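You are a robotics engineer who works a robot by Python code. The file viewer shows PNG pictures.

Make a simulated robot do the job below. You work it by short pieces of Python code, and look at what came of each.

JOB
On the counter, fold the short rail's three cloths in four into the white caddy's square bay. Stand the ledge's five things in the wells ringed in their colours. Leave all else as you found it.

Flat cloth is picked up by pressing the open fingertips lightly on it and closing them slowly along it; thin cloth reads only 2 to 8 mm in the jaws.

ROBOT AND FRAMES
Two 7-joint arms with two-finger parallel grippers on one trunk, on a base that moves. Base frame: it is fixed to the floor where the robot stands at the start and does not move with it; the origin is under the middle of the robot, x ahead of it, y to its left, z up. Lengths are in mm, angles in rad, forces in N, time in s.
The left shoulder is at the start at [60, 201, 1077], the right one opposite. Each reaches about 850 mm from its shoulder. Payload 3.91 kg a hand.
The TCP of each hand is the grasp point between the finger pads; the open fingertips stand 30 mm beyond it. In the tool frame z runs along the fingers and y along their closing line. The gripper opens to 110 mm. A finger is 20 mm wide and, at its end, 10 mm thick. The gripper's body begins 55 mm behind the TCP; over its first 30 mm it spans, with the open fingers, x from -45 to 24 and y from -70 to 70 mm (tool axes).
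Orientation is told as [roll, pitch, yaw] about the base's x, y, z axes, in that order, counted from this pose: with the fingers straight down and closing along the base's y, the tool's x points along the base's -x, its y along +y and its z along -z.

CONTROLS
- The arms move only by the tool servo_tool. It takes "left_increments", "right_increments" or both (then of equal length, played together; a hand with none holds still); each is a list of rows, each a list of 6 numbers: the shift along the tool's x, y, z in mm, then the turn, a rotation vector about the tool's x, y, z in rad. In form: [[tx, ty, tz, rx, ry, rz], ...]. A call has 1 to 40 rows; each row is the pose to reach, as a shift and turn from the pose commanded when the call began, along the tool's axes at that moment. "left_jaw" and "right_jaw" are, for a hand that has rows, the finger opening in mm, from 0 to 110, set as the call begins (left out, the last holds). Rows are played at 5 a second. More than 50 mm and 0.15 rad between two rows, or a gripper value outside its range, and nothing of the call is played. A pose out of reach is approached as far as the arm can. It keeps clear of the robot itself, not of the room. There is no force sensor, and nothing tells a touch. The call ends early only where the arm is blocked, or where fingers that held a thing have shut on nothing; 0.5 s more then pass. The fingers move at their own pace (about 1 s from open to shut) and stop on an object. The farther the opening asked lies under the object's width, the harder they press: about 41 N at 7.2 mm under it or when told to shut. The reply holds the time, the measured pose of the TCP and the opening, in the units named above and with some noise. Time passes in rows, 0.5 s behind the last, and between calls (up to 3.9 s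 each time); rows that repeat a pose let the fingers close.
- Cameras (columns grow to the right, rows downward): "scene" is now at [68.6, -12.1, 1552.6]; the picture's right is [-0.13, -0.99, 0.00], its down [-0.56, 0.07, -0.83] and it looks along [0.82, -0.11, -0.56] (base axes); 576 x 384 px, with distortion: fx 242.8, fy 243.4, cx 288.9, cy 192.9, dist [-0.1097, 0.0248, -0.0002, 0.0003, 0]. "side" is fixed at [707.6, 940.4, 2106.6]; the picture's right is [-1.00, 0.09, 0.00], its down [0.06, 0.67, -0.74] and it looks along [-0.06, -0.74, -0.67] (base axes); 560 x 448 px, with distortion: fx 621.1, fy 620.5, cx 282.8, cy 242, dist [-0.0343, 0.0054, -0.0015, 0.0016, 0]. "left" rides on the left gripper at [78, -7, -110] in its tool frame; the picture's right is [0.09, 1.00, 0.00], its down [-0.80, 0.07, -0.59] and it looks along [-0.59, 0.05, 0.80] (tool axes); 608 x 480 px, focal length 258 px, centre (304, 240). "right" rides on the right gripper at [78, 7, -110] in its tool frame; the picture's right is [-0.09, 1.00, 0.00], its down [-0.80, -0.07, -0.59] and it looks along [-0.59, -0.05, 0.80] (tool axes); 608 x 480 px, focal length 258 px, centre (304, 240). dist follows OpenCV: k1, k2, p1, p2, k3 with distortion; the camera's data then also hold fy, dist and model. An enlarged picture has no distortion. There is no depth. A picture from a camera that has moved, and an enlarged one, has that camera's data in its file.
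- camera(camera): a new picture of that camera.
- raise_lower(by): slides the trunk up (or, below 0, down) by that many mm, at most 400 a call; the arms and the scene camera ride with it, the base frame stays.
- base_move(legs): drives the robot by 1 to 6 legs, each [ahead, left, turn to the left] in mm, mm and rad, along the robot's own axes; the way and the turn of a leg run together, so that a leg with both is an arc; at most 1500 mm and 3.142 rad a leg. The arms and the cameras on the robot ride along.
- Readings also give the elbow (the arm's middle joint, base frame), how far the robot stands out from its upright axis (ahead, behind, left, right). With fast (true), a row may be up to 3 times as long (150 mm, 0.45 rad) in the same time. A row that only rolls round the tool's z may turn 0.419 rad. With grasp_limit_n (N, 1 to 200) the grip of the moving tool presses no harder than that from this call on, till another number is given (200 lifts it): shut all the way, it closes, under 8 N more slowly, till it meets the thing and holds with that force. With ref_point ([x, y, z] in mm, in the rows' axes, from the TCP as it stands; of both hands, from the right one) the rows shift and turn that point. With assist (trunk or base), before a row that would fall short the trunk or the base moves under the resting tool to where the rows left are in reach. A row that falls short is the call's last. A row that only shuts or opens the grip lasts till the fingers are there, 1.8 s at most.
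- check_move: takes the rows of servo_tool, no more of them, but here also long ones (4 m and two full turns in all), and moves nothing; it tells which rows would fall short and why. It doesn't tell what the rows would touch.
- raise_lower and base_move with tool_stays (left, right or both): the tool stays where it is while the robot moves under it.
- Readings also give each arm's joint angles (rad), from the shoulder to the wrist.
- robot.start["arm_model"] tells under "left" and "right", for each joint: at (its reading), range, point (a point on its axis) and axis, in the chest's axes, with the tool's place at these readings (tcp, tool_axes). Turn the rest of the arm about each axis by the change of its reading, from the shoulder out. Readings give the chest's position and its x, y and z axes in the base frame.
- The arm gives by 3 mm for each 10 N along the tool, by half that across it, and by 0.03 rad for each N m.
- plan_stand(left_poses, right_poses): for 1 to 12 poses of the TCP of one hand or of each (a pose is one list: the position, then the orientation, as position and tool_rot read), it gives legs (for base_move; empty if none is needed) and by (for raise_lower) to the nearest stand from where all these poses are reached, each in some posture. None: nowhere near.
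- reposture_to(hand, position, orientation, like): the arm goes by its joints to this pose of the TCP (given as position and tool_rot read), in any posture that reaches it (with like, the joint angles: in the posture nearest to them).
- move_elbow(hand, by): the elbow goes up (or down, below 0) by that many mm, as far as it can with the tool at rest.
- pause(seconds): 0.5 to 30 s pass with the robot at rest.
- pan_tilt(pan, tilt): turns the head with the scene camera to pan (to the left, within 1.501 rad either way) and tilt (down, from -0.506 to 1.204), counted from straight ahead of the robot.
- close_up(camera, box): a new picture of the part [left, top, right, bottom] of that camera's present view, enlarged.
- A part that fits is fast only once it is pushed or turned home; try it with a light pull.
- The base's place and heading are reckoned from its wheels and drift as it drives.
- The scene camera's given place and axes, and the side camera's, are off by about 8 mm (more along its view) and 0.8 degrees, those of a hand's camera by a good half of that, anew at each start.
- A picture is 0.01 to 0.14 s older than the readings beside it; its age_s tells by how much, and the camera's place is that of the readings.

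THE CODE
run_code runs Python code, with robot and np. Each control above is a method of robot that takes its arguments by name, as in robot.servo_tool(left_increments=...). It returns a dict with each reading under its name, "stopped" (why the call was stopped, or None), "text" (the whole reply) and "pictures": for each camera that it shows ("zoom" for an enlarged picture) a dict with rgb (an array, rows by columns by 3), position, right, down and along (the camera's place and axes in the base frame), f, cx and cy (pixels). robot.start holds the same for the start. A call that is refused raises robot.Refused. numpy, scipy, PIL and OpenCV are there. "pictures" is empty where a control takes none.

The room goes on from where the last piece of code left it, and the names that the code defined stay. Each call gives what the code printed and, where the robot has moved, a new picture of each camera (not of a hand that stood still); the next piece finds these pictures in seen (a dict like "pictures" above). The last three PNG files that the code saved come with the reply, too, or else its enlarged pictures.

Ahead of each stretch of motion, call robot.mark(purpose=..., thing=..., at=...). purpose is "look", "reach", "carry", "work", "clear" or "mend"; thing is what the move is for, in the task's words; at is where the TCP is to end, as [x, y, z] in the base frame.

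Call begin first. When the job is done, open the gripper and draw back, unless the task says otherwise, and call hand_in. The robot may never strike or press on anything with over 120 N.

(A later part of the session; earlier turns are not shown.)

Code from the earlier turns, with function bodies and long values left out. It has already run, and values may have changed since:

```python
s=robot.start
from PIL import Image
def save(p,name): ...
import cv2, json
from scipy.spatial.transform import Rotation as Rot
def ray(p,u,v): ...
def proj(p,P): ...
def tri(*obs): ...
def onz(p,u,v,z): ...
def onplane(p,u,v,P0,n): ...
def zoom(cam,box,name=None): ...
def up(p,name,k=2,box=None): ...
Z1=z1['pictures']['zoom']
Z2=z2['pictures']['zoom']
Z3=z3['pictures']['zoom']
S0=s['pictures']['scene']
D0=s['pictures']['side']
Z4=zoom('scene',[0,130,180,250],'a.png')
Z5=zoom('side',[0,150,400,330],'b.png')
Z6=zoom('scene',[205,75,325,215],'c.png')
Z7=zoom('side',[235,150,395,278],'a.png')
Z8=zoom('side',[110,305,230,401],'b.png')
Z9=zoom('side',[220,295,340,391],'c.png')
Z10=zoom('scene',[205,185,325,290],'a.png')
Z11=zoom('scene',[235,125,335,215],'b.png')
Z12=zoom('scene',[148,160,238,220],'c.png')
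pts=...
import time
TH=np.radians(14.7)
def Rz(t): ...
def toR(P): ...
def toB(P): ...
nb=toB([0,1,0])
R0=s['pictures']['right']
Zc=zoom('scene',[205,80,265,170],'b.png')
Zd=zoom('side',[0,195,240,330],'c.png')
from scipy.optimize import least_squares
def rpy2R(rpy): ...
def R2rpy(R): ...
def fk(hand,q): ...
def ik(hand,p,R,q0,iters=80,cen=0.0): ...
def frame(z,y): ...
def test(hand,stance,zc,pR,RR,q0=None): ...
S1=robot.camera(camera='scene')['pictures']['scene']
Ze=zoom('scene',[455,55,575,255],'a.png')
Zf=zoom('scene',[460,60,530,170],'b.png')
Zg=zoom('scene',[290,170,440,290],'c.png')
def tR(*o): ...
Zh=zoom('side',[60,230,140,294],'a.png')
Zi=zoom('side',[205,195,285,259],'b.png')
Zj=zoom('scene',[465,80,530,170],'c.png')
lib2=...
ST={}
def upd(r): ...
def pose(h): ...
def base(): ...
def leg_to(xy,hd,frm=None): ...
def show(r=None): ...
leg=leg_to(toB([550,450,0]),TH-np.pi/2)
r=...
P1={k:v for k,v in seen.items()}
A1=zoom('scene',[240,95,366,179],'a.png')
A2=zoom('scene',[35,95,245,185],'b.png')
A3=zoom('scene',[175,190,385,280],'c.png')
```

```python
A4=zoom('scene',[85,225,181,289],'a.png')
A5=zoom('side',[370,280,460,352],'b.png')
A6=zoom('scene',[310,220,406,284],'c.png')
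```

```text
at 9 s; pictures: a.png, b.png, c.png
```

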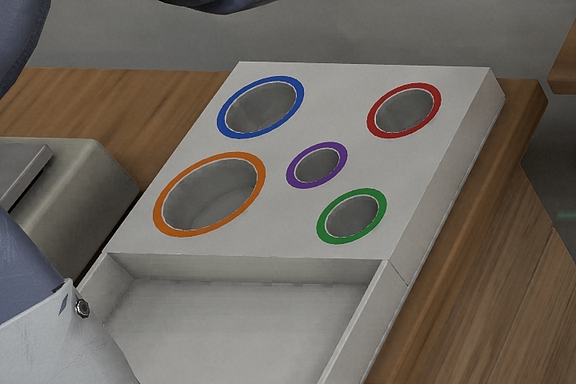

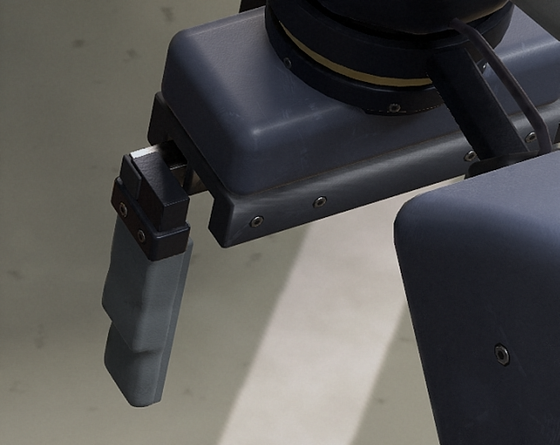

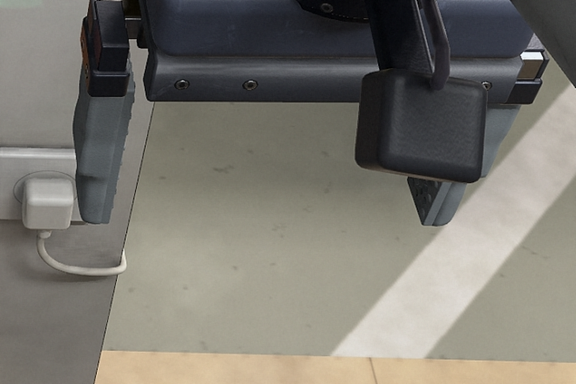

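```python
from PIL import ImageDraw
def draw(p,pts,name,k=1,col=(255,0,0),box=None,lines=None):
    im=Image.fromarray(np.asarray(p['rgb']).astype(np.uint8))
    off=np.zeros(2)
    if box: im=im.crop(box);off=np.array(box[:2])
    im=im.resize((int(im.width*k),int(im.height*k)),Image.LANCZOS);d=ImageDraw.Draw(im)
    if pts is not None and len(pts):
        for u,v in (np.atleast_2d(proj(p,pts))-off)*k:
            d.ellipse([u-2,v-2,u+2,v+2],outline=col)
    for L in (lines or []):
        d.line([tuple(x) for x in (proj(p,L)-off)*k],fill=col)
    im.save(name)
HL=zoom('left',[140,150,480,330]);HR=zoom('right',[140,150,480,330])
for h,Z,n in(('left',HL,'a.png'),('right',HR,'b.png')):
    p,R=pose(h)
    P=[p+R@np.array([x,y,30]) for x in(10,-10) for y in(55,-55,65,-65)]
    print(proj(Z,P).round(1).tolist())
    draw(Z,P,n,2)
p,R=pose('right');P=[p+R@np.array([x,y,30]) for x in(10,-10) for y in(55,-55,65,-65)]
draw(A6,P,'c.png',2)
```

```text
[[457.5, 167.3], [127.8, 140.3], [486.2, 169.6], [96.6, 137.8], [441.0, 216.4], [134.8, 193.1], [467.9, 218.4], [105.9, 190.9]]
[[457.8, 141.9], [126.6, 168.3], [489.2, 139.4], [97.7, 170.6], [450.8, 194.8], [143.2, 217.5], [479.8, 192.7], [116.2, 219.5]]
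at 9 s; pictures: a.png, b.png, c.png
```

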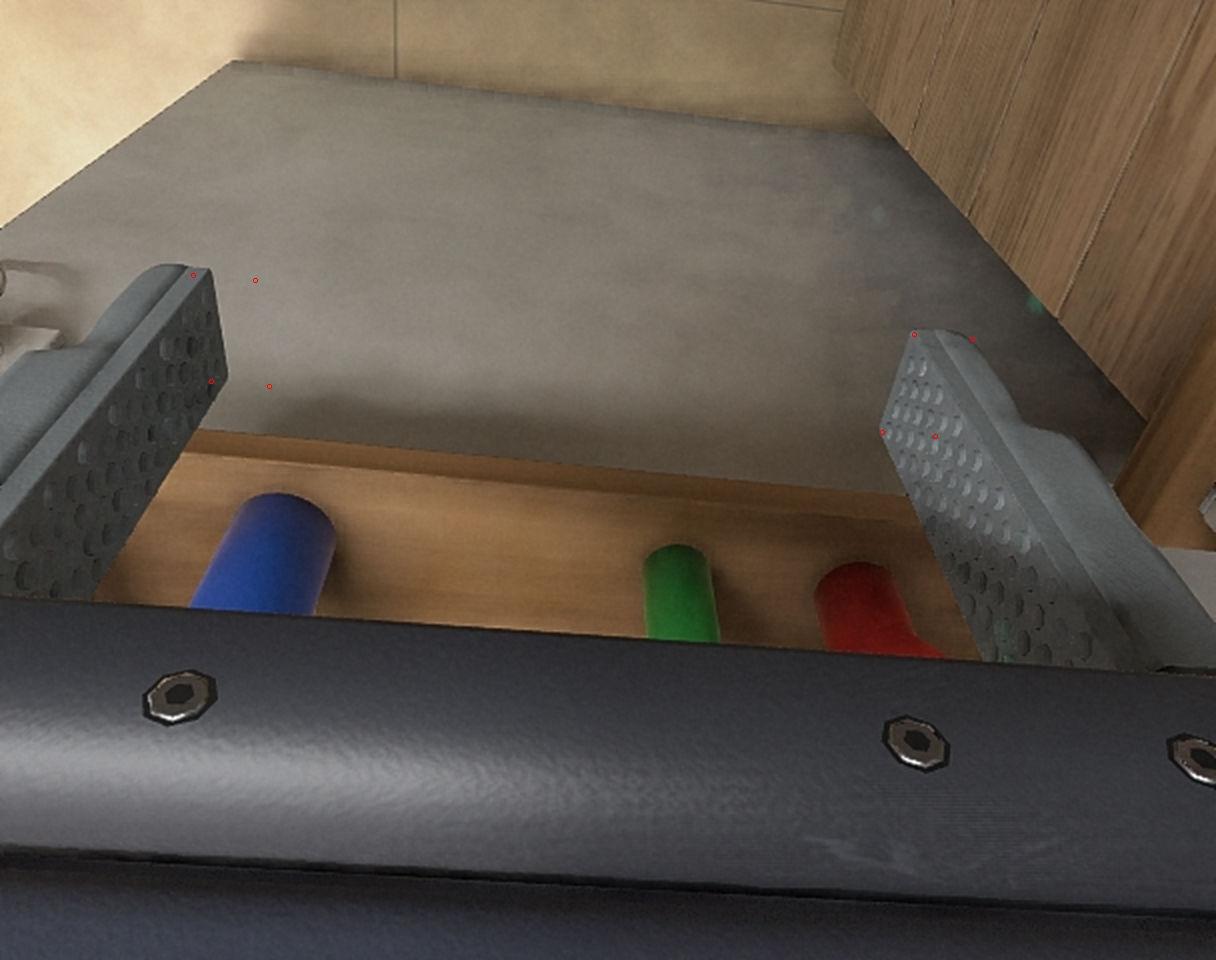

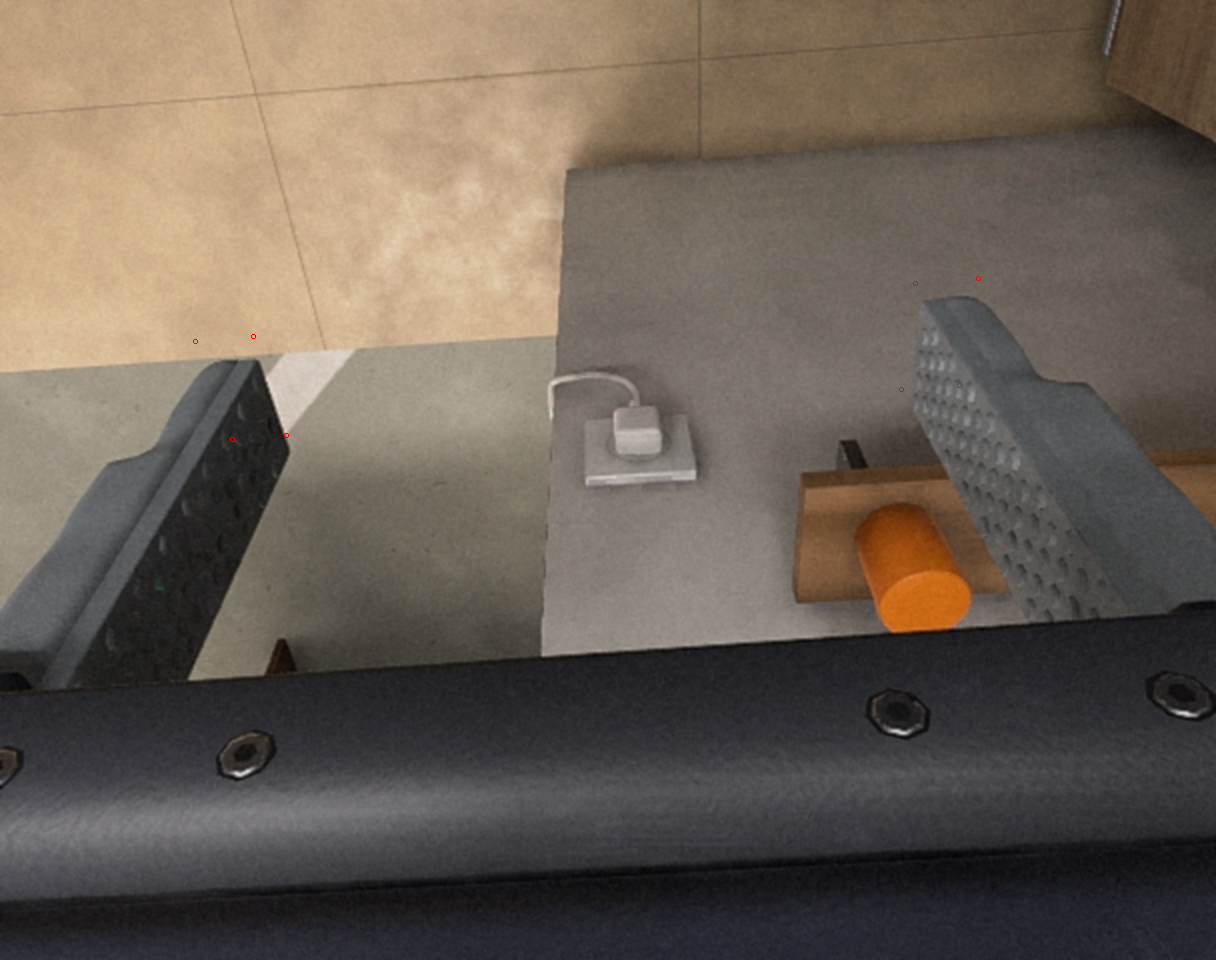

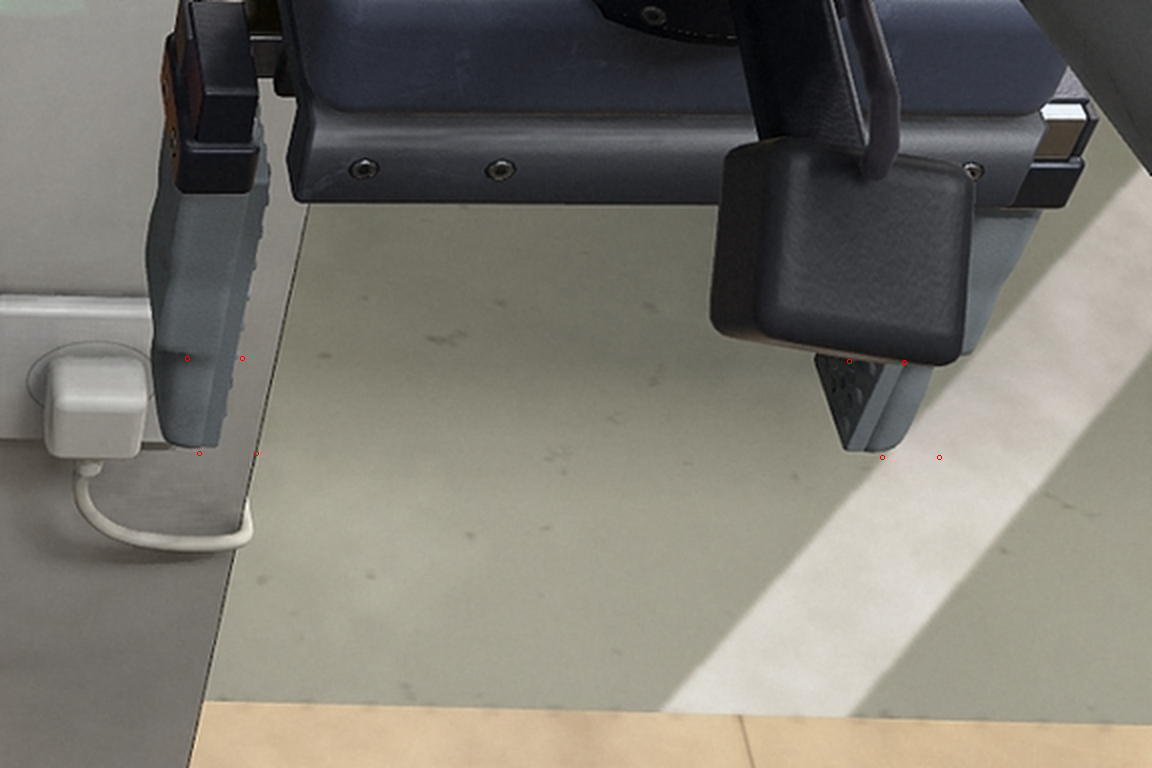

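```python
lib3=r'''
CAMS=['scene','side','left','right']
CC={c:np.zeros(6) for c in CAMS}     # camera corrections in camera axes: t(mm), r(rad)
DR={0:np.zeros(3)}; SB={0:np.zeros(2)}  # drift per stance; stance centre
PT={}; OBS=[]; TOBS=[]
def tag(p,cam,st,hands=True):
    p['cam']=cam;p['st']=st
    if hands: p['hands']={h:pose(h) for h in('left','right')}
    return p
def W_of(st,DRx=None):
    d=(DRx or DR)[st];R=Rz(d[2]);c=np.r_[SB[st],0]
    return R,c+np.r_[d[:2],0]-R@c       # world = R*reckoned+t
def w2r(P,st):
    R,t=W_of(st);return (np.array(P,float)-t)@R
def r2w(P,st):
    R,t=W_of(st);return np.array(P,float)@R.T+t
def cor(p,world=True,CCx=None,DRx=None):
    c=(CCx or CC)[p['cam']];M=np.stack([p['right'],p['down'],p['along']],1).astype(float)
    pos=np.array(p['position'],float)+M@c[:3];M=M@Rot.from_rotvec(c[3:]).as_matrix()
    if world and p['cam']!='side':
        R,t=W_of(p['st'],DRx);pos=R@pos+t;M=R@M
    if not world and p['cam']=='side':
        R,t=W_of(p['st'],DRx);pos=R.T@(pos-t);M=R.T@M
    q=dict(p);q.update(position=pos,right=M[:,0],down=M[:,1],along=M[:,2]);return q
def obs(name,*o,sig=1.0):
    for p,u,v in o: OBS.append((name,p,u,v,sig))
def tobs(hand,pt,p,u,v,sig=1.0): TOBS.append((hand,pt,p,u,v,sig))
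SCREW=np.array([24.,45,22,-60])
def toolpt(pt,sc):
    if isinstance(pt,str):
        return np.array([sc[0],{'o+':sc[1],'i+':sc[2],'i-':-sc[2],'o-':-sc[1]}[pt],sc[3]])
    return np.array(pt,float)
LEVEL=[]; EXTRA=[]
def bundle(verbose=True):
    global SCREW
    names=sorted({o[0] for o in OBS});sts=[k for k in DR if k!=0]
    for n in names:
        if n not in PT: PT[n]=tri(*[(cor(p),u,v) for m,p,u,v,sg in OBS if m==n])[0]
    x0=np.concatenate([CC[c] for c in CAMS]+[DR[k] for k in sts]+[SCREW]+[PT[n] for n in names])
    pics={id(o[1]):o[1] for o in OBS};pics.update({id(o[2]):o[2] for o in TOBS})
    byp={k:[o for o in OBS if id(o[1])==k] for k in pics};byt={k:[o for o in TOBS if id(o[2])==k] for k in pics}
    def un(x):
        C={c:x[6*i:6*i+6] for i,c in enumerate(CAMS)};D={0:np.zeros(3)};j=24
        for k in sts: D[k]=x[j:j+3];j+=3
        sc=x[j:j+4];j+=4
        return C,D,sc,{n:x[j+3*i:j+3*i+3] for i,n in enumerate(names)}
    def res(x,lab=None):
        C,D,sc,P=un(x);r=[]
        for k,p in pics.items():
            q=cor(p,True,C,D)
            X=[P[o[0]] for o in byp[k]];uv=[o[2:4] for o in byp[k]];sg=[o[4] for o in byp[k]];L=[o[0] for o in byp[k]]
            for h,pt,_,u,v,s_ in byt[k]:
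                pp,R=p['hands'][h];Rw,tw=W_of(p['st'],D);X.append(Rw@(pp+R@toolpt(pt,sc))+tw);uv.append((u,v));sg.append(s_);L.append(str((h,pt)))
            X=np.array(X);dist=np.linalg.norm(X-q['position'],axis=1)
            e=np.atleast_2d(proj(q,X))-np.array(uv,float)
            spx=np.array(sg)*np.sqrt(0.8**2+(q['f']*0.0012)**2+(q['f']*0.3/dist)**2)
            r.append((e/spx[:,None]).ravel())
            if lab is not None: lab+= [(p['cam'],p['st'],l,np.round(ee/s2,1).tolist(),round(float(np.linalg.norm(ee)*d/q['f']),1)) for l,ee,d,s2 in zip(L,e,dist,spx)]
        for c in CAMS:
            k=1 if c in('scene','side') else 0.6
            r.append(C[c]/(k*np.array([6,6,9,.009,.009,.009])))
        for k in sts: r.append(D[k]/np.array([25,25,.04]))
        r.append([(sc[0]-24)/1.5])
        for grp in LEVEL:
            z=np.array([P[n][2] for n in grp if n in P]);r.append((z-z.mean())/0.4)
        for f in EXTRA: r.append(np.atleast_1d(f(P)))
        return np.concatenate(r)
    sc=np.concatenate([[1,1,1,.002,.002,.002]]*4+[[1,1,.002]]*len(sts)+[np.ones(4+3*len(names))])
    o=least_squares(res,x0,x_scale=sc,loss='soft_l1',f_scale=2.0,max_nfev=40)
    C,D,SCREW,P=un(o.x);CC.update(C);DR.update(D);PT.update(P)
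    if verbose:
        lab=[];res(o.x,lab)
        print('rms',np.sqrt(np.mean(o.fun**2)).round(2))
        for l in lab:
            if np.linalg.norm(l[3])>2.5: print('  ',l)
        for c in CAMS: print(c,CC[c][:3],np.degrees(CC[c][3:]).round(2).tolist())
        for k in sts: print('drift',k,DR[k][:2],round(np.degrees(DR[k][2]),2))
        print('screw',SCREW)
def ring(p,u,v,rad,col):
    img=np.asarray(p['rgb']).astype(np.uint8);hsv=cv2.cvtColor(img,cv2.COLOR_RGB2HSV).astype(int)
    h0=dict(orange=13,blue=110,purple=135,red=0,green=65)[col]
    dh=np.abs((hsv[...,0]-h0+90)%180-90);yy,xx=np.mgrid[:img.shape[0],:img.shape[1]]
    m=(dh<(7 if col in('orange','red') else 13))&(hsv[...,1]>95)&(np.hypot(xx-u,yy-v)<rad)
    P=np.stack([xx[m],yy[m]],1).astype(np.float32)
    (cx,cy),ax,an=cv2.fitEllipse(P)
    return cx+.5,cy+.5
'''
exec(lib3)
SB[1]=base()[:2];DR[1]=np.zeros(3)
for p in(Z1,Z2,Z4,Z6,Z10,Z11,Z12,Zc,S0,S1,Ze,Zf,Zg,Zj): tag(p,'scene',0,False)
for p in(Z3,Z5,Z7,Z8,Z9,Zd,D0,Zh,Zi): tag(p,'side',0,False)
for p in(A1,A2,A3,A4,A6,P1['scene']): tag(p,'scene',1)
tag(A5,'side',1);tag(HL,'left',1);tag(HR,'right',1);tag(P1['left'],'left',1);tag(P1['right'],'right',1)
L0=tag(s['pictures']['left'],'left',0,False);tag(R0,'right',0,False)
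for pt,(u,v) in {(10,-55,30):(211,269),(-10,-55,30):(229,375),(10,55,30):(914,331),(-10,55,30):(881,428),'i-':(180,697),'i+':(916,743),'o+':(1203,762)}.items(): tobs('left',pt,HL,u/2,v/2,.7)
tobs('left','o-',P1['left'],100,295.5)
for pt,(u,v) in {(10,-55,30):(258,361),(-10,-55,30):(290,452),(10,55,30):(923,301),(-10,55,30):(911,402),'i-':(245,754),'i+':(898,713),'o+':(1181,695)}.items(): tobs('right',pt,HR,u/2,v/2,.7)
tobs('right','o-',P1['right'],137.5,321.5)
for pt,(u,v) in {(10,55,30):(217,447),(10,-55,30):(846,450),(-10,-55,30):(814,356),'o+':(364,169),'i+':(500,170),'o-':(972,172)}.items(): tobs('right',pt,A6,u/2,v/2)
for pt,(u,v) in {(10,55,30):(161,402),'o+':(257,221),'i+':(320,202),'i-':(471,156),'o-':(529,137)}.items(): tobs('right',pt,A5,u,v)
for c,lst in dict(orange=[(Z12,348,156,48),(Z3,104,393,30),(A4,209,194,64)],blue=[(Z12,431,137,38),(Z3,96,349,26),(A4,261,106,52)],purple=[(Z12,385,185,28),(Z3,149,364,18),(A4,317,165,37)],red=[(Z12,449,197,36),(Z3,173,326,22),(A4,404,110,45),(P1['left'],543,245,28)],green=[(Z12,343,222,32),(Z3,185,378,20),(A4,352,216,43)]).items():
    for p,u,v,rad in lst:
        uv=ring(p,u,v,rad,c);print(c,np.round(uv,1),(u,v));obs('w_'+c,(p,*uv))
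obs('cFR',(Z12,471,108),(Z3,65,332),(A4,239,61));obs('cNR',(Z12,508,221),(Z3,202,295),(A4,489,67))
obs('cNM',(Z12,308,258),(A4,389,261));obs('cFM',(Z12,292,142),(A4,104,253))
obs('cNRb',(Z12,513,253),(A4,505,97))
LEVEL.append(['w_orange','w_blue','w_purple','w_red','w_green','cFR','cNR','cNM','cFM'])
for k,v in pts.items():
    if k!='teal_front_near': obs(k,*v,sig=1 if k in('rail_end','ledge_nearfront','ledge_nearback','orange_top','blue_top','green_top','purple_top','yel_front_near','yel_front_far') else 2.5)
obs('rail_end',(A1,525,139));obs('yel_front_near',(A1,427,311));obs('yel_front_far',(A1,59,322))
obs('orange_top',(A3,299,157),(HR,924/2,601/2));obs('blue_top',(A3,230,130));obs('purple_top',(A3,21,134))
obs('ledge_nearfront',(A3,339,208),(HR,801/2,488/2));obs('ledge_nearback',(A3,338,158),(HR,795/2,601/2))
obs('green_top',(P1['right'],537,275))
obs('wallfoot',(HR,567/2,170/2),(HL,233/2,61/2),(P1['scene'],319,316),(L0,210,42),sig=1.5)
obs('teal_front_near',(Zc,340,345),(Zd,535,218),(A2,552,256));obs('teal_front_far',(Zf,196,259),(Zd,286,292),(A2,363,266))
obs('pink_front_near',(Zc,262,229),(Zd,199,309),(A2,306,262));obs('pink_back_near',(Zd,221,265),(A2,322,236))
obs('rail_far',(Zc,209,40),(A2,25,154),sig=1.5)
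LEVEL.append(['rail_far','rail_end']);LEVEL.append(['ledge_nearfront','ledge_nearback','ledge_farfront'])
EXTRA.append(lambda P:P['wallfoot'][2]/2)
t0=time.time();bundle();print(time.time()-t0)
for k,v in PT.items(): print(k,toR(v))
```

```text
orange [351.9 151.3] (348, 156)
orange [104.5 394.2] (104, 393)
orange [203.3 188.6] (209, 194)
blue [431.5 137.2] (431, 137)
blue [ 95.8 349.6] (96, 349)
blue [260.5 107.3] (261, 106)
purple [385.5 185.3] (385, 185)
purple [149.  364.4] (149, 364)
purple [316.8 165.2] (317, 165)
red [449.3 197.3] (449, 197)
red [173.2 327.1] (173, 326)
red [404.  110.6] (404, 110)
red [543.  245.4] (543, 245)
green [343.  222.3] (343, 222)
green [185.9 379.1] (185, 378)
green [351.7 216.2] (352, 216)
rms 0.59
   ('right', 1, "('right', (10, -55, 30))", [-0.6, -2.6], 0.8)
   ('left', 1, "('left', (-10, -55, 30))", [0.4, 2.6], 0.9)
scene [ 3.8  3.6 -1.2] [0.19, 0.17, -0.38]
side [-2.4  3.4  0.8] [-0.19, 0.42, -0.25]
left [ 4.2 -0.6  9.4] [-0.16, -0.25, -0.26]
right [-0.6 -2.8  0.7] [0.07, -0.12, 0.41]
drift 1 [6.1 1.6] 3.47
screw [ 23.   45.5  25.  -62.2]
5.2056496143341064
blue_top [ 668.3 -164.  1011.3]
cFM [1167.6   28.4  933. ]
cFR [1169.8 -114.5  933. ]
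cNM [997.8  28.4 933. ]
cNR [ 998.4 -113.9  932.9]
cNRb [ 999.  -114.1  899.8]
green_top [ 816.  -165.1  987.8]
ledge_farfront [ 979.1 -132.4  897.4]
ledge_nearback [ 526.  -223.3  897.3]
ledge_nearfront [ 525.7 -133.4  897.5]
mount [ 401.3 -220.6 1336.5]
orange_top [ 580.8 -169.6  958.1]
pink_back_near [ 982.9 -169.3 1239. ]
pink_front_near [1007.5 -155.5 1210.7]
purple_top [ 945.9 -172.6  986.6]
rail_end [ 395.7 -165.  1336.6]
rail_far [1255.2 -160.4 1336.8]
red_ball [ 887.5 -166.   964.5]
red_tip [ 887.2 -168.6 1017.8]
teal_front_far [ 937.4 -151.9 1208.3]
teal_front_near [ 714.7 -161.  1222. ]
w_blue [1134.4  -77.3  933. ]
w_green [1034.6    0.2  933. ]
w_orange [1133.7  -15.   933.1]
w_purple [1074.5  -34.7  933. ]
w_red [1040.8  -77.8  933.1]
wallfoot [ 366.5 -229.4    0.2]
yel_front_far [ 666.  -155.  1213.4]
yel_front_near [ 437.  -157.2 1226. ]
yel_top_far [ 662.1 -165.8 1345.3]
yel_top_near [ 427.8 -165.6 1344.5]
at 9 s; pictures: none, as the robot has not moved
```

```python
lib4=r'''
from scipy.interpolate import BSpline
CUR=1
def RP(P): return w2r(toB(P),CUR)            # room point -> reckoned base frame
def RRm(R): return W_of(CUR)[0].T@Rz(TH)@R    # room orientation -> reckoned
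def PR(P): return toR(r2w(P,CUR))
def RmR(R): return Rz(TH).T@W_of(CUR)[0]@R
def rpose(h):
    p,R=pose(h);return PR(p),RmR(R)
def show(r=None):
    if r is not None and r.get('stopped'): print('STOPPED',r['stopped'])
    for h in('left','right'):
        p,R=rpose(h);print(h,'room',p,'z',np.round(R[:,2],2).tolist(),'y',np.round(R[:,1],2).tolist(),'w',ST[h+'_width'],'q',np.round(ST[h+'_joint angles'],2).tolist(),'elb',PR(ST[h+'_elbow']).round())
    b=base();print('base',PR([b[0],b[1],0])[:2],round(np.degrees(b[2]+DR[CUR][2]-TH),2),'chest',ST['chest position'][2],'t',ST['time'],'out',ST['stands out'])
def curve(keys,N=400):
    # keys: list of (p,R); clamped B-spline through first and last, rounded past the others
    P=np.array([k[0] for k in keys],float);n=len(P);deg=min(2,n-1)
    kn=np.r_[[0]*deg,np.linspace(0,1,n-deg+1),[1]*deg];u=np.linspace(0,1,N)
    Rs=[k[1] for k in keys];Rm=Rs[len(Rs)//2] if n>2 else Rs[0]
    V=np.array([Rot.from_matrix(Rm.T@R).as_rotvec() for R in Rs])
    return BSpline(kn,P,deg)(u),Rot.from_matrix(Rm)*Rot.from_rotvec(BSpline(kn,V,deg)(u))
def sample(paths,v=42,w=0.125,ramp=2.0,n=None,ramp_end=None):
    # paths: {hand:(P,Rot)} with a common parameter; returns {hand:[(p,R)..]}
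    ds=0
    for P,R in paths.values():
        ds=np.maximum(ds,np.maximum(np.linalg.norm(np.diff(P,axis=0),axis=1)/v,(R[:-1].inv()*R[1:]).magnitude()/w))
    S=np.r_[0,np.cumsum(ds+1e-9)];re=ramp if ramp_end is None else ramp_end
    if n is None: n=int(np.ceil(S[-1]+(ramp+re)/2))
    t=np.linspace(0,n,n*20+1);vel=np.minimum(1,np.minimum(t/max(ramp,1e-6),(n-t)/max(re,1e-6)))
    c=np.r_[0,np.cumsum((vel[1:]+vel[:-1])/2)];c=c[20::20]/c[-1]*S[-1]
    idx=np.interp(c,S,np.arange(len(S)));out={}
    for h,(P,R) in paths.items():
        L=[]
        for i in idx:
            j=min(int(i),len(S)-2);f=i-j
            L.append((P[j]*(1-f)+P[j+1]*f,(R[j]*Rot.from_rotvec((R[j].inv()*R[j+1]).as_rotvec()*f)).as_matrix()))
        out[h]=L
    return out
CMD={}
def cpose(h):
    # commanded pose (reckoned frame), if it is known and near the measured one
    p,R=pose(h)
    if h in CMD and np.linalg.norm(CMD[h][0]-p)<14 and Rot.from_matrix(CMD[h][1].T@R).magnitude()<0.08: return CMD[h]
    return p,R
def crpose(h):
    p,R=cpose(h);return PR(p),RmR(R)
def plan(v=42,w=0.125,ramp=2.0,n=None,ramp_end=None,**keys):
    return sample({h:curve([crpose(h)]+list(k)) for h,k in keys.items()},v,w,ramp,n,ramp_end)
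def rows_of(h,L):
    p0,R0=cpose(h)
    return [np.r_[R0.T@(RP(p)-p0),Rot.from_matrix(R0.T@RRm(R)).as_rotvec()].round(4).tolist() for p,R in L]
def check(pl):
    r=robot.check_move(**{h+'_increments':rows_of(h,L) for h,L in pl.items()});print(len(next(iter(pl.values()))),'rows:',r['text']);return r
def go(pl,**kw):
    r=robot.servo_tool(**{h+'_increments':rows_of(h,L) for h,L in pl.items()},**kw)
    upd(r)
    for h,L in pl.items():
        CMD[h]=(RP(L[-1][0]),RRm(L[-1][1]))
        p,R=pose(h);e=np.linalg.norm(p-CMD[h][0]);print(h,'err tool',R.T@(p-CMD[h][0]),'rot',np.round(Rot.from_matrix(CMD[h][1].T@R).as_rotvec(),3).tolist())
        if r['stopped']: CMD.pop(h)
    if r['stopped']: print('STOPPED',r['stopped'],r['text'])
    return r
def mark(purpose,thing,P): robot.mark(purpose=purpose,thing=thing,at=[round(float(x),1) for x in RP(P)])
def cat(*pls): return {h:sum([p[h] for p in pls],[]) for h in pls[0]}
def shot(cam,box=None,name=None,k=1):
    p=robot.camera(camera=cam)['pictures'][cam] if box is None else robot.close_up(camera=cam,box=[int(round(x)) for x in box])['pictures']['zoom']
    tag(p,cam,CUR)
    if name: up(p,name,k)
    return p
def rproj(p,P): return proj(cor(p),toB(P))
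def ronz(p,u,v,z): return toR(onz(cor(p),u,v,z))
def ronp(p,u,v,P0,n): return toR(onplane(cor(p),u,v,toB(P0),toB(n)))
def rtri(*o):
    X,e=tri(*[(cor(p),u,v) for p,u,v in o]);return toR(X),e
def rdraw(p,pts,name,k=1,lines=None,box=None): draw(cor(p),None if pts is None else toB(pts),name,k,box=box,lines=[toB(L) for L in (lines or [])])
def look(cam,P,half,name=None,k=1):
    f=shot(cam);u,v=rproj(f,P);H,Wd=f['rgb'].shape[:2];hw=half;hh=half*H/Wd
    u=np.clip(u,hw,Wd-hw);v=np.clip(v,hh,H-hh)
    return shot(cam,[u-hw,v-hh,u+hw,v+hh],name,k)
def railR(h,phi=45):
    f=np.radians(phi);z=np.array([0,-np.sin(f),-np.cos(f)]);x=np.array([1. if h=='left' else -1.,0,0]);return frame(z,np.cross(z,x))
def railP(a):
    A,B=toR(PT['rail_end']),toR(PT['rail_far']);return A+(B-A)*(a-A[0])/(B[0]-A[0])
'''
exec(lib4)
OBS[:]=[o for o in OBS if not(o[0]=='w_orange' and o[1] is not Z3)]
obs('w_orange',(Z12,348.5,156),(A4,209,194))
bundle();show()
RL,RRt=railR('left'),railR('right')
pL=railP(643)-75*RL[:,2];pR=railP(447)-75*RRt[:,2]
cl,cr=crpose('left'),crpose('right')
def mid(R0,R1,f): return R0@Rot.from_rotvec(f*Rot.from_matrix(R0.T@R1).as_rotvec()).as_matrix()
pl=plan(left=[(np.array([720,20,1370.]),mid(cl[1],RL,.7)),(pL,RL)],right=[(np.array([430,40,1400.]),mid(cr[1],RRt,.7)),(pR,RRt)])
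check(pl)
for h in pl: print([p.round().tolist() for p,R in pl[h]])
```

```text
rms 0.57
   ('right', 1, "('right', (10, -55, 30))", [-0.6, -2.6], 0.9)
   ('left', 1, "('left', (-10, -55, 30))", [0.4, 2.6], 0.9)
scene [ 3.8  3.5 -1.3] [0.18, 0.17, -0.37]
side [-1.9  3.8  1.2] [-0.17, 0.41, -0.29]
left [ 4.2 -0.5  9.4] [-0.15, -0.25, -0.26]
right [-0.6 -2.8  0.7] [0.08, -0.12, 0.41]
drift 1 [5.8 1.4] 3.5
screw [ 23.   45.5  25.  -62.2]
left room [ 762.5   -5.4 1061.1] z [-0.0, 0.0, -1.0] y [1.0, 0.02, 0.0] w 110.1 q [-0.14, 0.49, -0.03, 1.69, -0.39, 1.04, 0.32] elb [ 841.  253. 1426.]
right room [ 419.9  110.8 1211.4] z [0.0, 0.0, -1.0] y [1.0, 0.02, 0.0] w 110.1 q [1.46, -0.48, 1.55, 1.8, 0.13, 1.39, 0.06] elb [ 394.  418. 1474.]
base [555.7 465.8] -88.72 chest 1138.6 t 8.8 out [520.0, 290.0, 350.0, 290.0]
16 rows: every row is in reach
[[761.0, -5.0, 1069.0], [758.0, -3.0, 1092.0], [753.0, -2.0, 1123.0], [748.0, -1.0, 1153.0], [742.0, -2.0, 1182.0], [736.0, -3.0, 1210.0], [730.0, -6.0, 1237.0], [723.0, -10.0, 1263.0], [715.0, -16.0, 1288.0], [706.0, -24.0, 1311.0], [697.0, -34.0, 1333.0], [686.0, -47.0, 1352.0], [674.0, -63.0, 1369.0], [660.0, -84.0, 1382.0], [647.0, -103.0, 1388.0], [643.0, -111.0, 1390.0]]
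[[420.0, 109.0, 1216.0], [421.0, 103.0, 1230.0], [422.0, 95.0, 1249.0], [423.0, 86.0, 1267.0], [425.0, 76.0, 1284.0], [426.0, 65.0, 1301.0], [428.0, 54.0, 1316.0], [429.0, 40.0, 1331.0], [431.0, 26.0, 1345.0], [433.0, 10.0, 1358.0], [435.0, -8.0, 1369.0], [437.0, -28.0, 1378.0], [440.0, -52.0, 1385.0], [443.0, -79.0, 1390.0], [446.0, -103.0, 1390.0], [447.0, -112.0, 1390.0]]
at 9 s; pictures: scene, side
```

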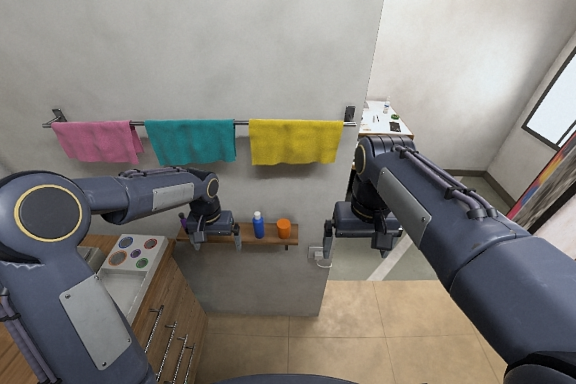

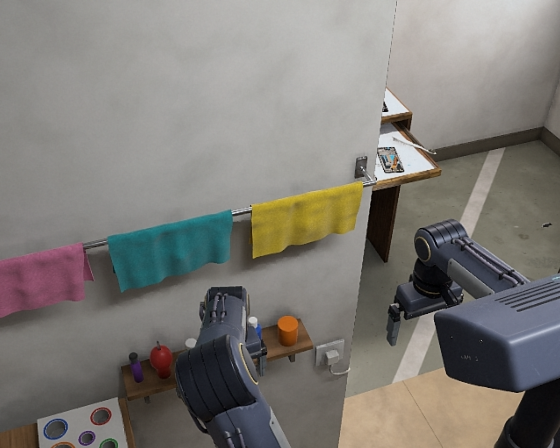

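```python
mark('reach','yellow cloth on the short rail',pR)
r=go(pl,left_jaw=32,right_jaw=32);show(r)
B1=shot('left',[184,130,424,320],'a.png',1.5);B2=shot('right',[184,130,424,320],'b.png',1.5)
B3=shot('side',[235,120,395,248],'c.png',1.5)
```

```text
left err tool [ 0.  -0.5 -1.6] rot [-0.002, -0.003, -0.0]
right err tool [-0.1  0.4 -2.3] rot [0.004, -0.001, -0.001]
left room [ 643.  -109.1 1390.5] z [-0.0, -0.71, -0.71] y [0.0, -0.71, 0.71] w 32.4 q [-0.43, 0.41, 0.26, 1.1, -0.83, 1.19, -0.95] elb [ 811.  287. 1449.]
right room [ 447.1 -109.8 1391.1] z [0.0, -0.71, -0.7] y [-0.0, 0.7, -0.71] w 32.1 q [1.98, -0.49, 2.09, 1.15, -0.08, 1.01, -1.36] elb [ 390.  337. 1469.]
base [555.7 465.7] -88.72 chest 1138.6 t 13.2 out [620.0, 290.0, 340.0, 290.0]
at 13 s; pictures: scene, right, left, side, a.png, b.png, c.png
```

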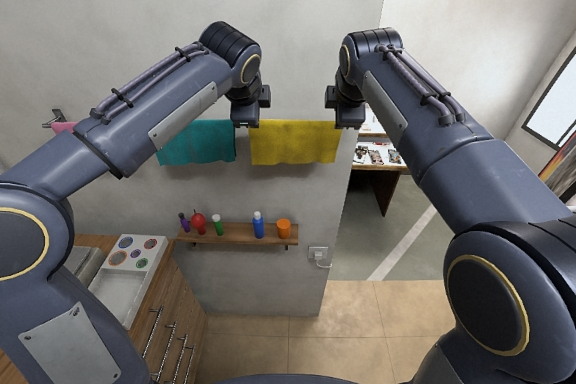

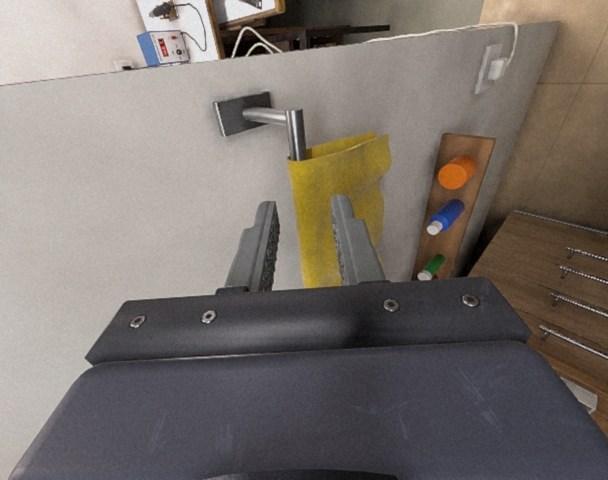

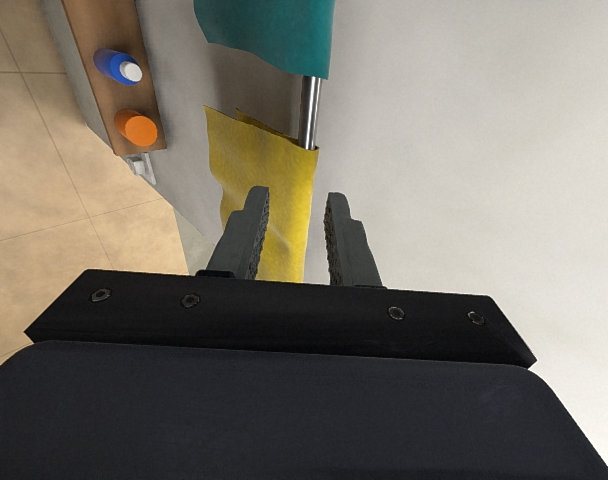

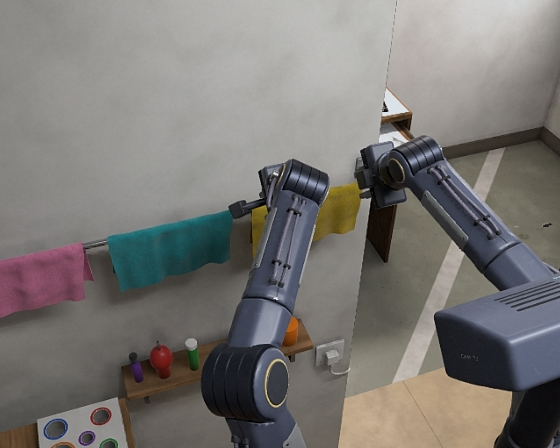

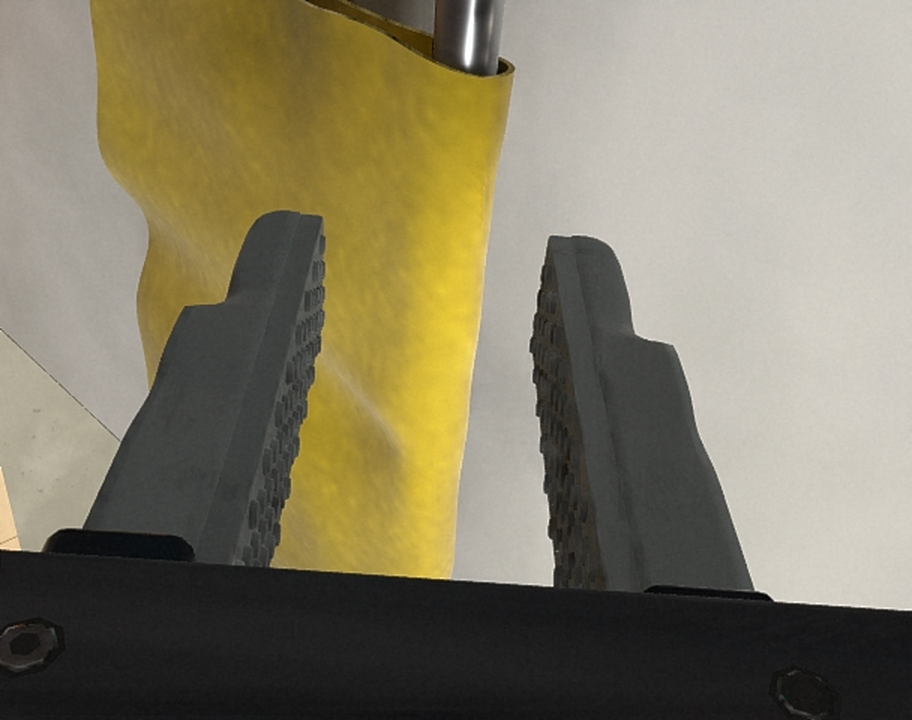

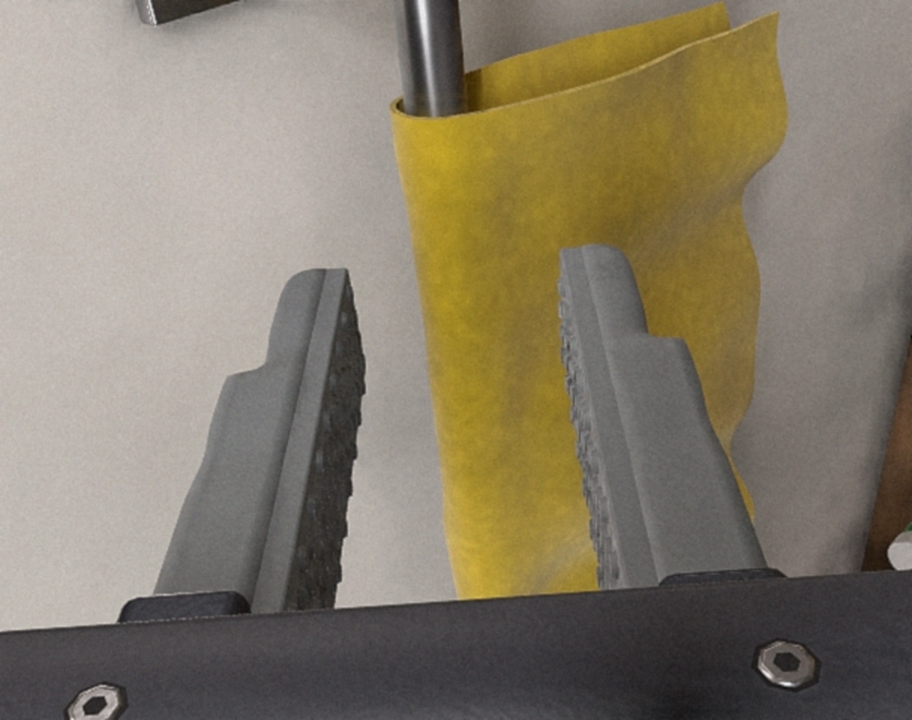

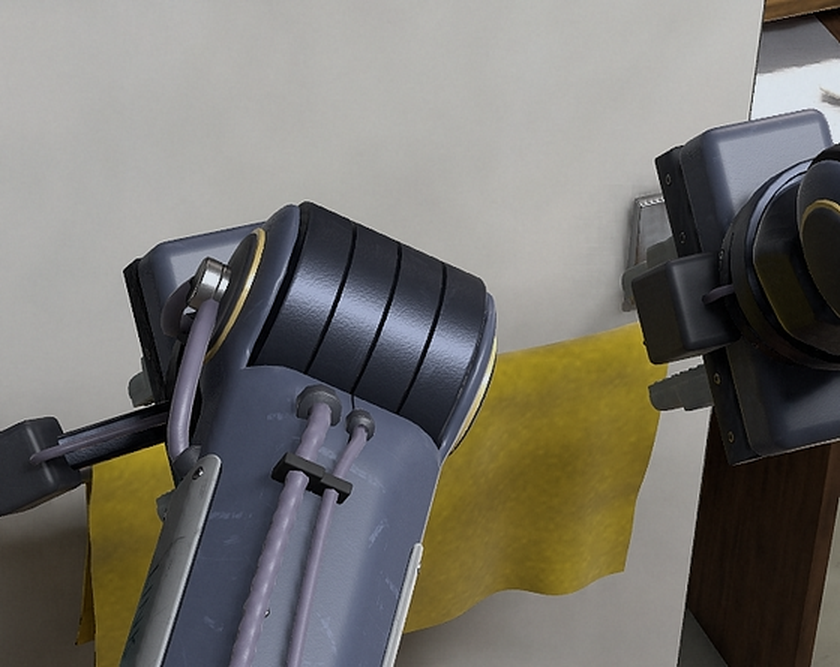

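```python
B4=shot('left',[90,10,350,190],'a.png',2);B5=shot('right',[260,90,520,295],'b.png',2)
FL=shot('left');FRr=shot('right')
print(B4['rgb'].shape,B5['rgb'].shape)
for p in(B4,B5):
    print({k:(2*rproj(p,toR(PT[k]))).round().tolist() for k in('rail_end','orange_top','blue_top','green_top','ledge_nearfront','ledge_nearback','yel_front_near','yel_front_far','teal_front_near')})
```

```text
(480, 608, 3) (480, 608, 3)
{'rail_end': [913.0, 1659.0], 'orange_top': [240.0, 613.0], 'blue_top': [200.0, 341.0], 'green_top': [-33.0, -453.0], 'ledge_nearfront': [123.0, 733.0], 'ledge_nearback': [359.0, 696.0], 'yel_front_near': [657.0, 1341.0], 'yel_front_far': [516.0, 493.0], 'teal_front_near': [532.0, 181.0]}
{'rail_end': [171.0, 69.0], 'orange_top': [903.0, 399.0], 'blue_top': [813.0, 647.0], 'green_top': [771.0, 872.0], 'ledge_nearfront': [1104.0, 226.0], 'ledge_nearback': [858.0, 200.0], 'yel_front_near': [614.0, 190.0], 'yel_front_far': [565.0, 937.0], 'teal_front_near': [524.0, 1040.0]}
at 13 s; pictures: a.png, b.png
```

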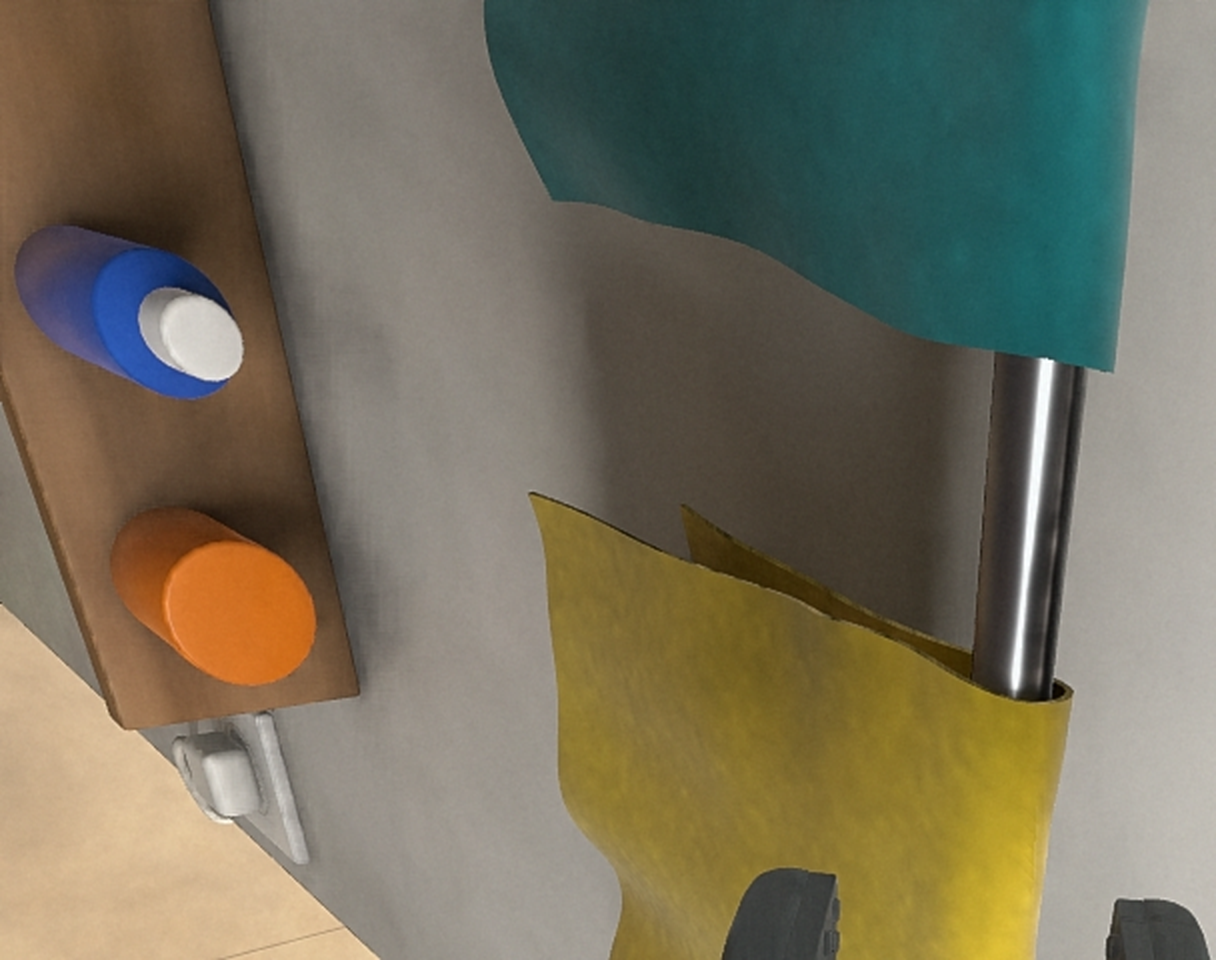

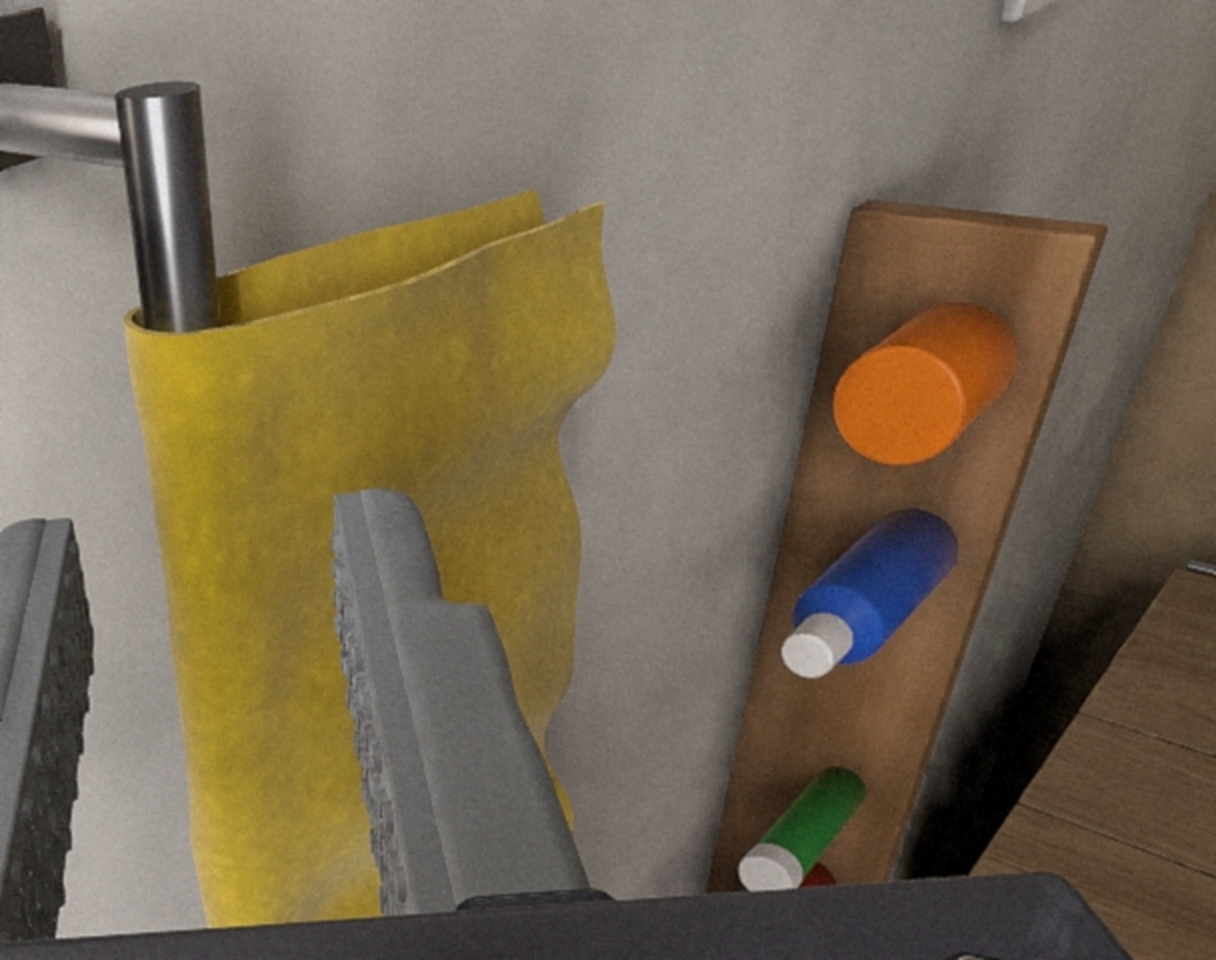

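```python
def o2(name,p,u,v,k=2,sig=1.0): obs(name,(p,u/k,v/k),sig=sig)
for n,(u,v) in dict(blue_top=(201,337),orange_top=(240,613),ledge_nearback=(359,694),ledge_nearfront=(126,729),yel_front_far=(529,492),teal_front_near=(552,200)).items(): o2(n,B4,u,v,sig=2 if 'front_' in n else 1)
for n,(u,v) in dict(blue_top=(807,655),orange_top=(899,405),green_top=(766,873),ledge_nearback=(853,209),ledge_nearfront=(1102,235),yel_front_near=(604,203),rail_end=(158,90)).items(): o2(n,B5,u,v,sig=2 if 'front_' in n else 1)
obs('wallfoot',(FRr,558,21),sig=1.5)
RLN=[]
def railobs(p,u,v,sig=.7):
    n='rl%d'%len(RLN);RLN.append(n);PT[n]=onplane(cor(p),u,v,PT['rail_end'],np.cross(PT['rail_far']-PT['rail_end'],np.cross(PT['rail_far']-PT['rail_end'],ray(cor(p),u,v)[1])));obs(n,(p,u,v),sig=sig)
def railres(P):
    A,B=P['rail_end'],P['rail_far'];d=(B-A)/np.linalg.norm(B-A)
    return np.concatenate([np.cross(P[n]-A,d)/0.1 for n in RLN])
for p,u,v in[(B4,1039.5/2,190),(B4,1014.5/2,330),(B5,89,150),(A1,10,130.5),(A1,500,138.3),(A2,300,159),(A2,562,163),(Zi,250,117.5),(Zh,250,97)]: railobs(p,u,v)
EXTRA.append(railres)
bundle()
for k,v in PT.items():
    if not k.startswith('rl'): print(k,toR(v))
def railtool(h):
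    p,R=rpose(h);return R.T@(railP(p[0])-p)
for h in('left','right'): print(h,railtool(h))
for p,u1,u2,v in[(B4,974,1055,660),(B5,139,217,300)]:
    q=cor(p);o,d1=ray(q,u1/2,v/2);o,d2=ray(q,u2/2,v/2);d=(PT['rail_far']-PT['rail_end']);d/=np.linalg.norm(d)
    print('radius',[abs(np.cross(dd,d)@(PT['rail_end']-o))/np.linalg.norm(np.cross(dd,d)) for dd in(d1,d2)])
print('yel back near',rtri((B5,537/2,191/2),(Z11,278,375)),'yel back far',rtri((B4,681/2,505/2),(Z7,52,326)))
```

```text
rms 0.63
   ('right', 1, "('right', (10, -55, 30))", [-0.3, -2.6], 0.8)
   ('right', 1, "('right', (-10, 55, 30))", [-3.0, 1.6], 1.1)
   ('left', 1, "('left', (-10, -55, 30))", [1.2, 2.5], 0.9)
   ('side', 0, 'teal_front_near', [1.4, -2.9], 5.6)
scene [ 1.9  1.1 -4.9] [0.09, 0.26, -0.22]
side [-2.1  0.5 -6.3] [-0.3, 0.4, -0.22]
left [ 4.2 -0.3  8.9] [-0.11, -0.27, -0.23]
right [-0.8 -2.5  0. ] [0.19, -0.01, 0.35]
drift 1 [3.8 2.6] 3.59
screw [ 22.5  46.   25.2 -62.3]
blue_top [ 669.3 -162.3 1012.6]
cFM [1172.3   29.2  932.6]
cFR [1173.8 -114.4  932.7]
cNM [1001.2   29.5  932.6]
cNR [1001.2 -113.4  932.5]
cNRb [1001.8 -113.5  899.7]
green_top [ 817.5 -164.4  987. ]
ledge_farfront [ 981.6 -131.7  897.2]
ledge_nearback [ 526.9 -221.9  897.1]
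ledge_nearfront [ 526.4 -131.7  897.2]
mount [ 401.2 -219.6 1339. ]
orange_top [ 581.1 -167.6  958.6]
pink_back_near [ 984.9 -169.  1240.9]
pink_front_near [1009.9 -155.5 1212.2]
purple_top [ 948.2 -172.2  986.9]
rail_end [ 396.7 -164.3 1338.8]
rail_far [1260.9 -162.8 1338.8]
red_ball [ 889.4 -165.3  964.7]
red_tip [ 889.1 -168.  1018.4]
teal_front_far [ 940.2 -154.2 1208.4]
teal_front_near [ 713.  -160.1 1225.1]
w_blue [1138.3  -76.9  932.6]
w_green [1038.     1.2  932.6]
w_orange [1133.5  -11.6  932.6]
w_purple [1078.1  -34.   932.6]
w_red [1043.   -76.9  932.6]
wallfoot [ 367.  -228.     0.2]
yel_front_far [ 666.2 -154.1 1215.5]
yel_front_near [ 437.2 -155.7 1228.2]
yel_top_far [ 662.7 -165.1 1347.7]
yel_top_near [ 427.9 -164.3 1347.1]
left [ 0.1  3.3 76.5]
right [ 0.2 -2.3 76.5]
radius [np.float64(5.608433480452236), np.float64(5.986640313234883)]
radius [np.float64(6.110873533793237), np.float64(5.6982296381352)]
yel back near (array([ 437. , -171.4, 1228.3]), [0.2, 0.2]) yel back far (array([ 668.2, -170.1, 1244.1]), [0.1, 0.1])
at 13 s; pictures: none, as the robot has not moved
```

```python
GL,GR=railR('left',58),railR('right',32)
gL=railP(644)-21*GL[:,2];gR=railP(446)-21*GR[:,2]
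pl=plan(left=[(gL-25*GL[:,2],GL),(gL,GL)],right=[(gR-25*GR[:,2],GR),(gR,GR)],v=14,w=0.08,ramp=1,ramp_end=3)
check(pl)
mark('reach','yellow cloth on the short rail',gR)
r=go(pl);show(r)
for h in('left','right'): print(h,railtool(h))
B1=shot('left',[214,110,394,252],'a.png',1.5);B2=shot('right',[214,120,394,262],'b.png',1.5)
```

```text
7 rows: every row is in reach
left err tool [ 0.1 -0.1 -1.4] rot [0.003, -0.0, -0.003]
right err tool [ 0.1  0.9 -1.6] rot [0.003, -0.002, -0.003]
left room [ 644.1 -144.8 1350.6] z [-0.0, -0.85, -0.53] y [0.0, -0.53, 0.85] w 32.4 q [-0.41, 0.4, 0.18, 1.34, -1.06, 0.81, -0.71] elb [ 815.  293. 1450.]
right room [ 445.9 -151.5 1357.5] z [0.0, -0.53, -0.85] y [-0.0, 0.85, -0.53] w 32.1 q [2.25, -0.78, 1.92, 0.8, 0.4, 1.35, -1.58] elb [ 447.  255. 1428.]
base [554.1 467.4] -88.63 chest 1138.7 t 14.9 out [650.0, 290.0, 340.0, 300.0]
left [ 0.   0.2 22.4]
right [ 0.  -0.8 22.6]
at 15 s; pictures: scene, right, left, side, a.png, b.png
```

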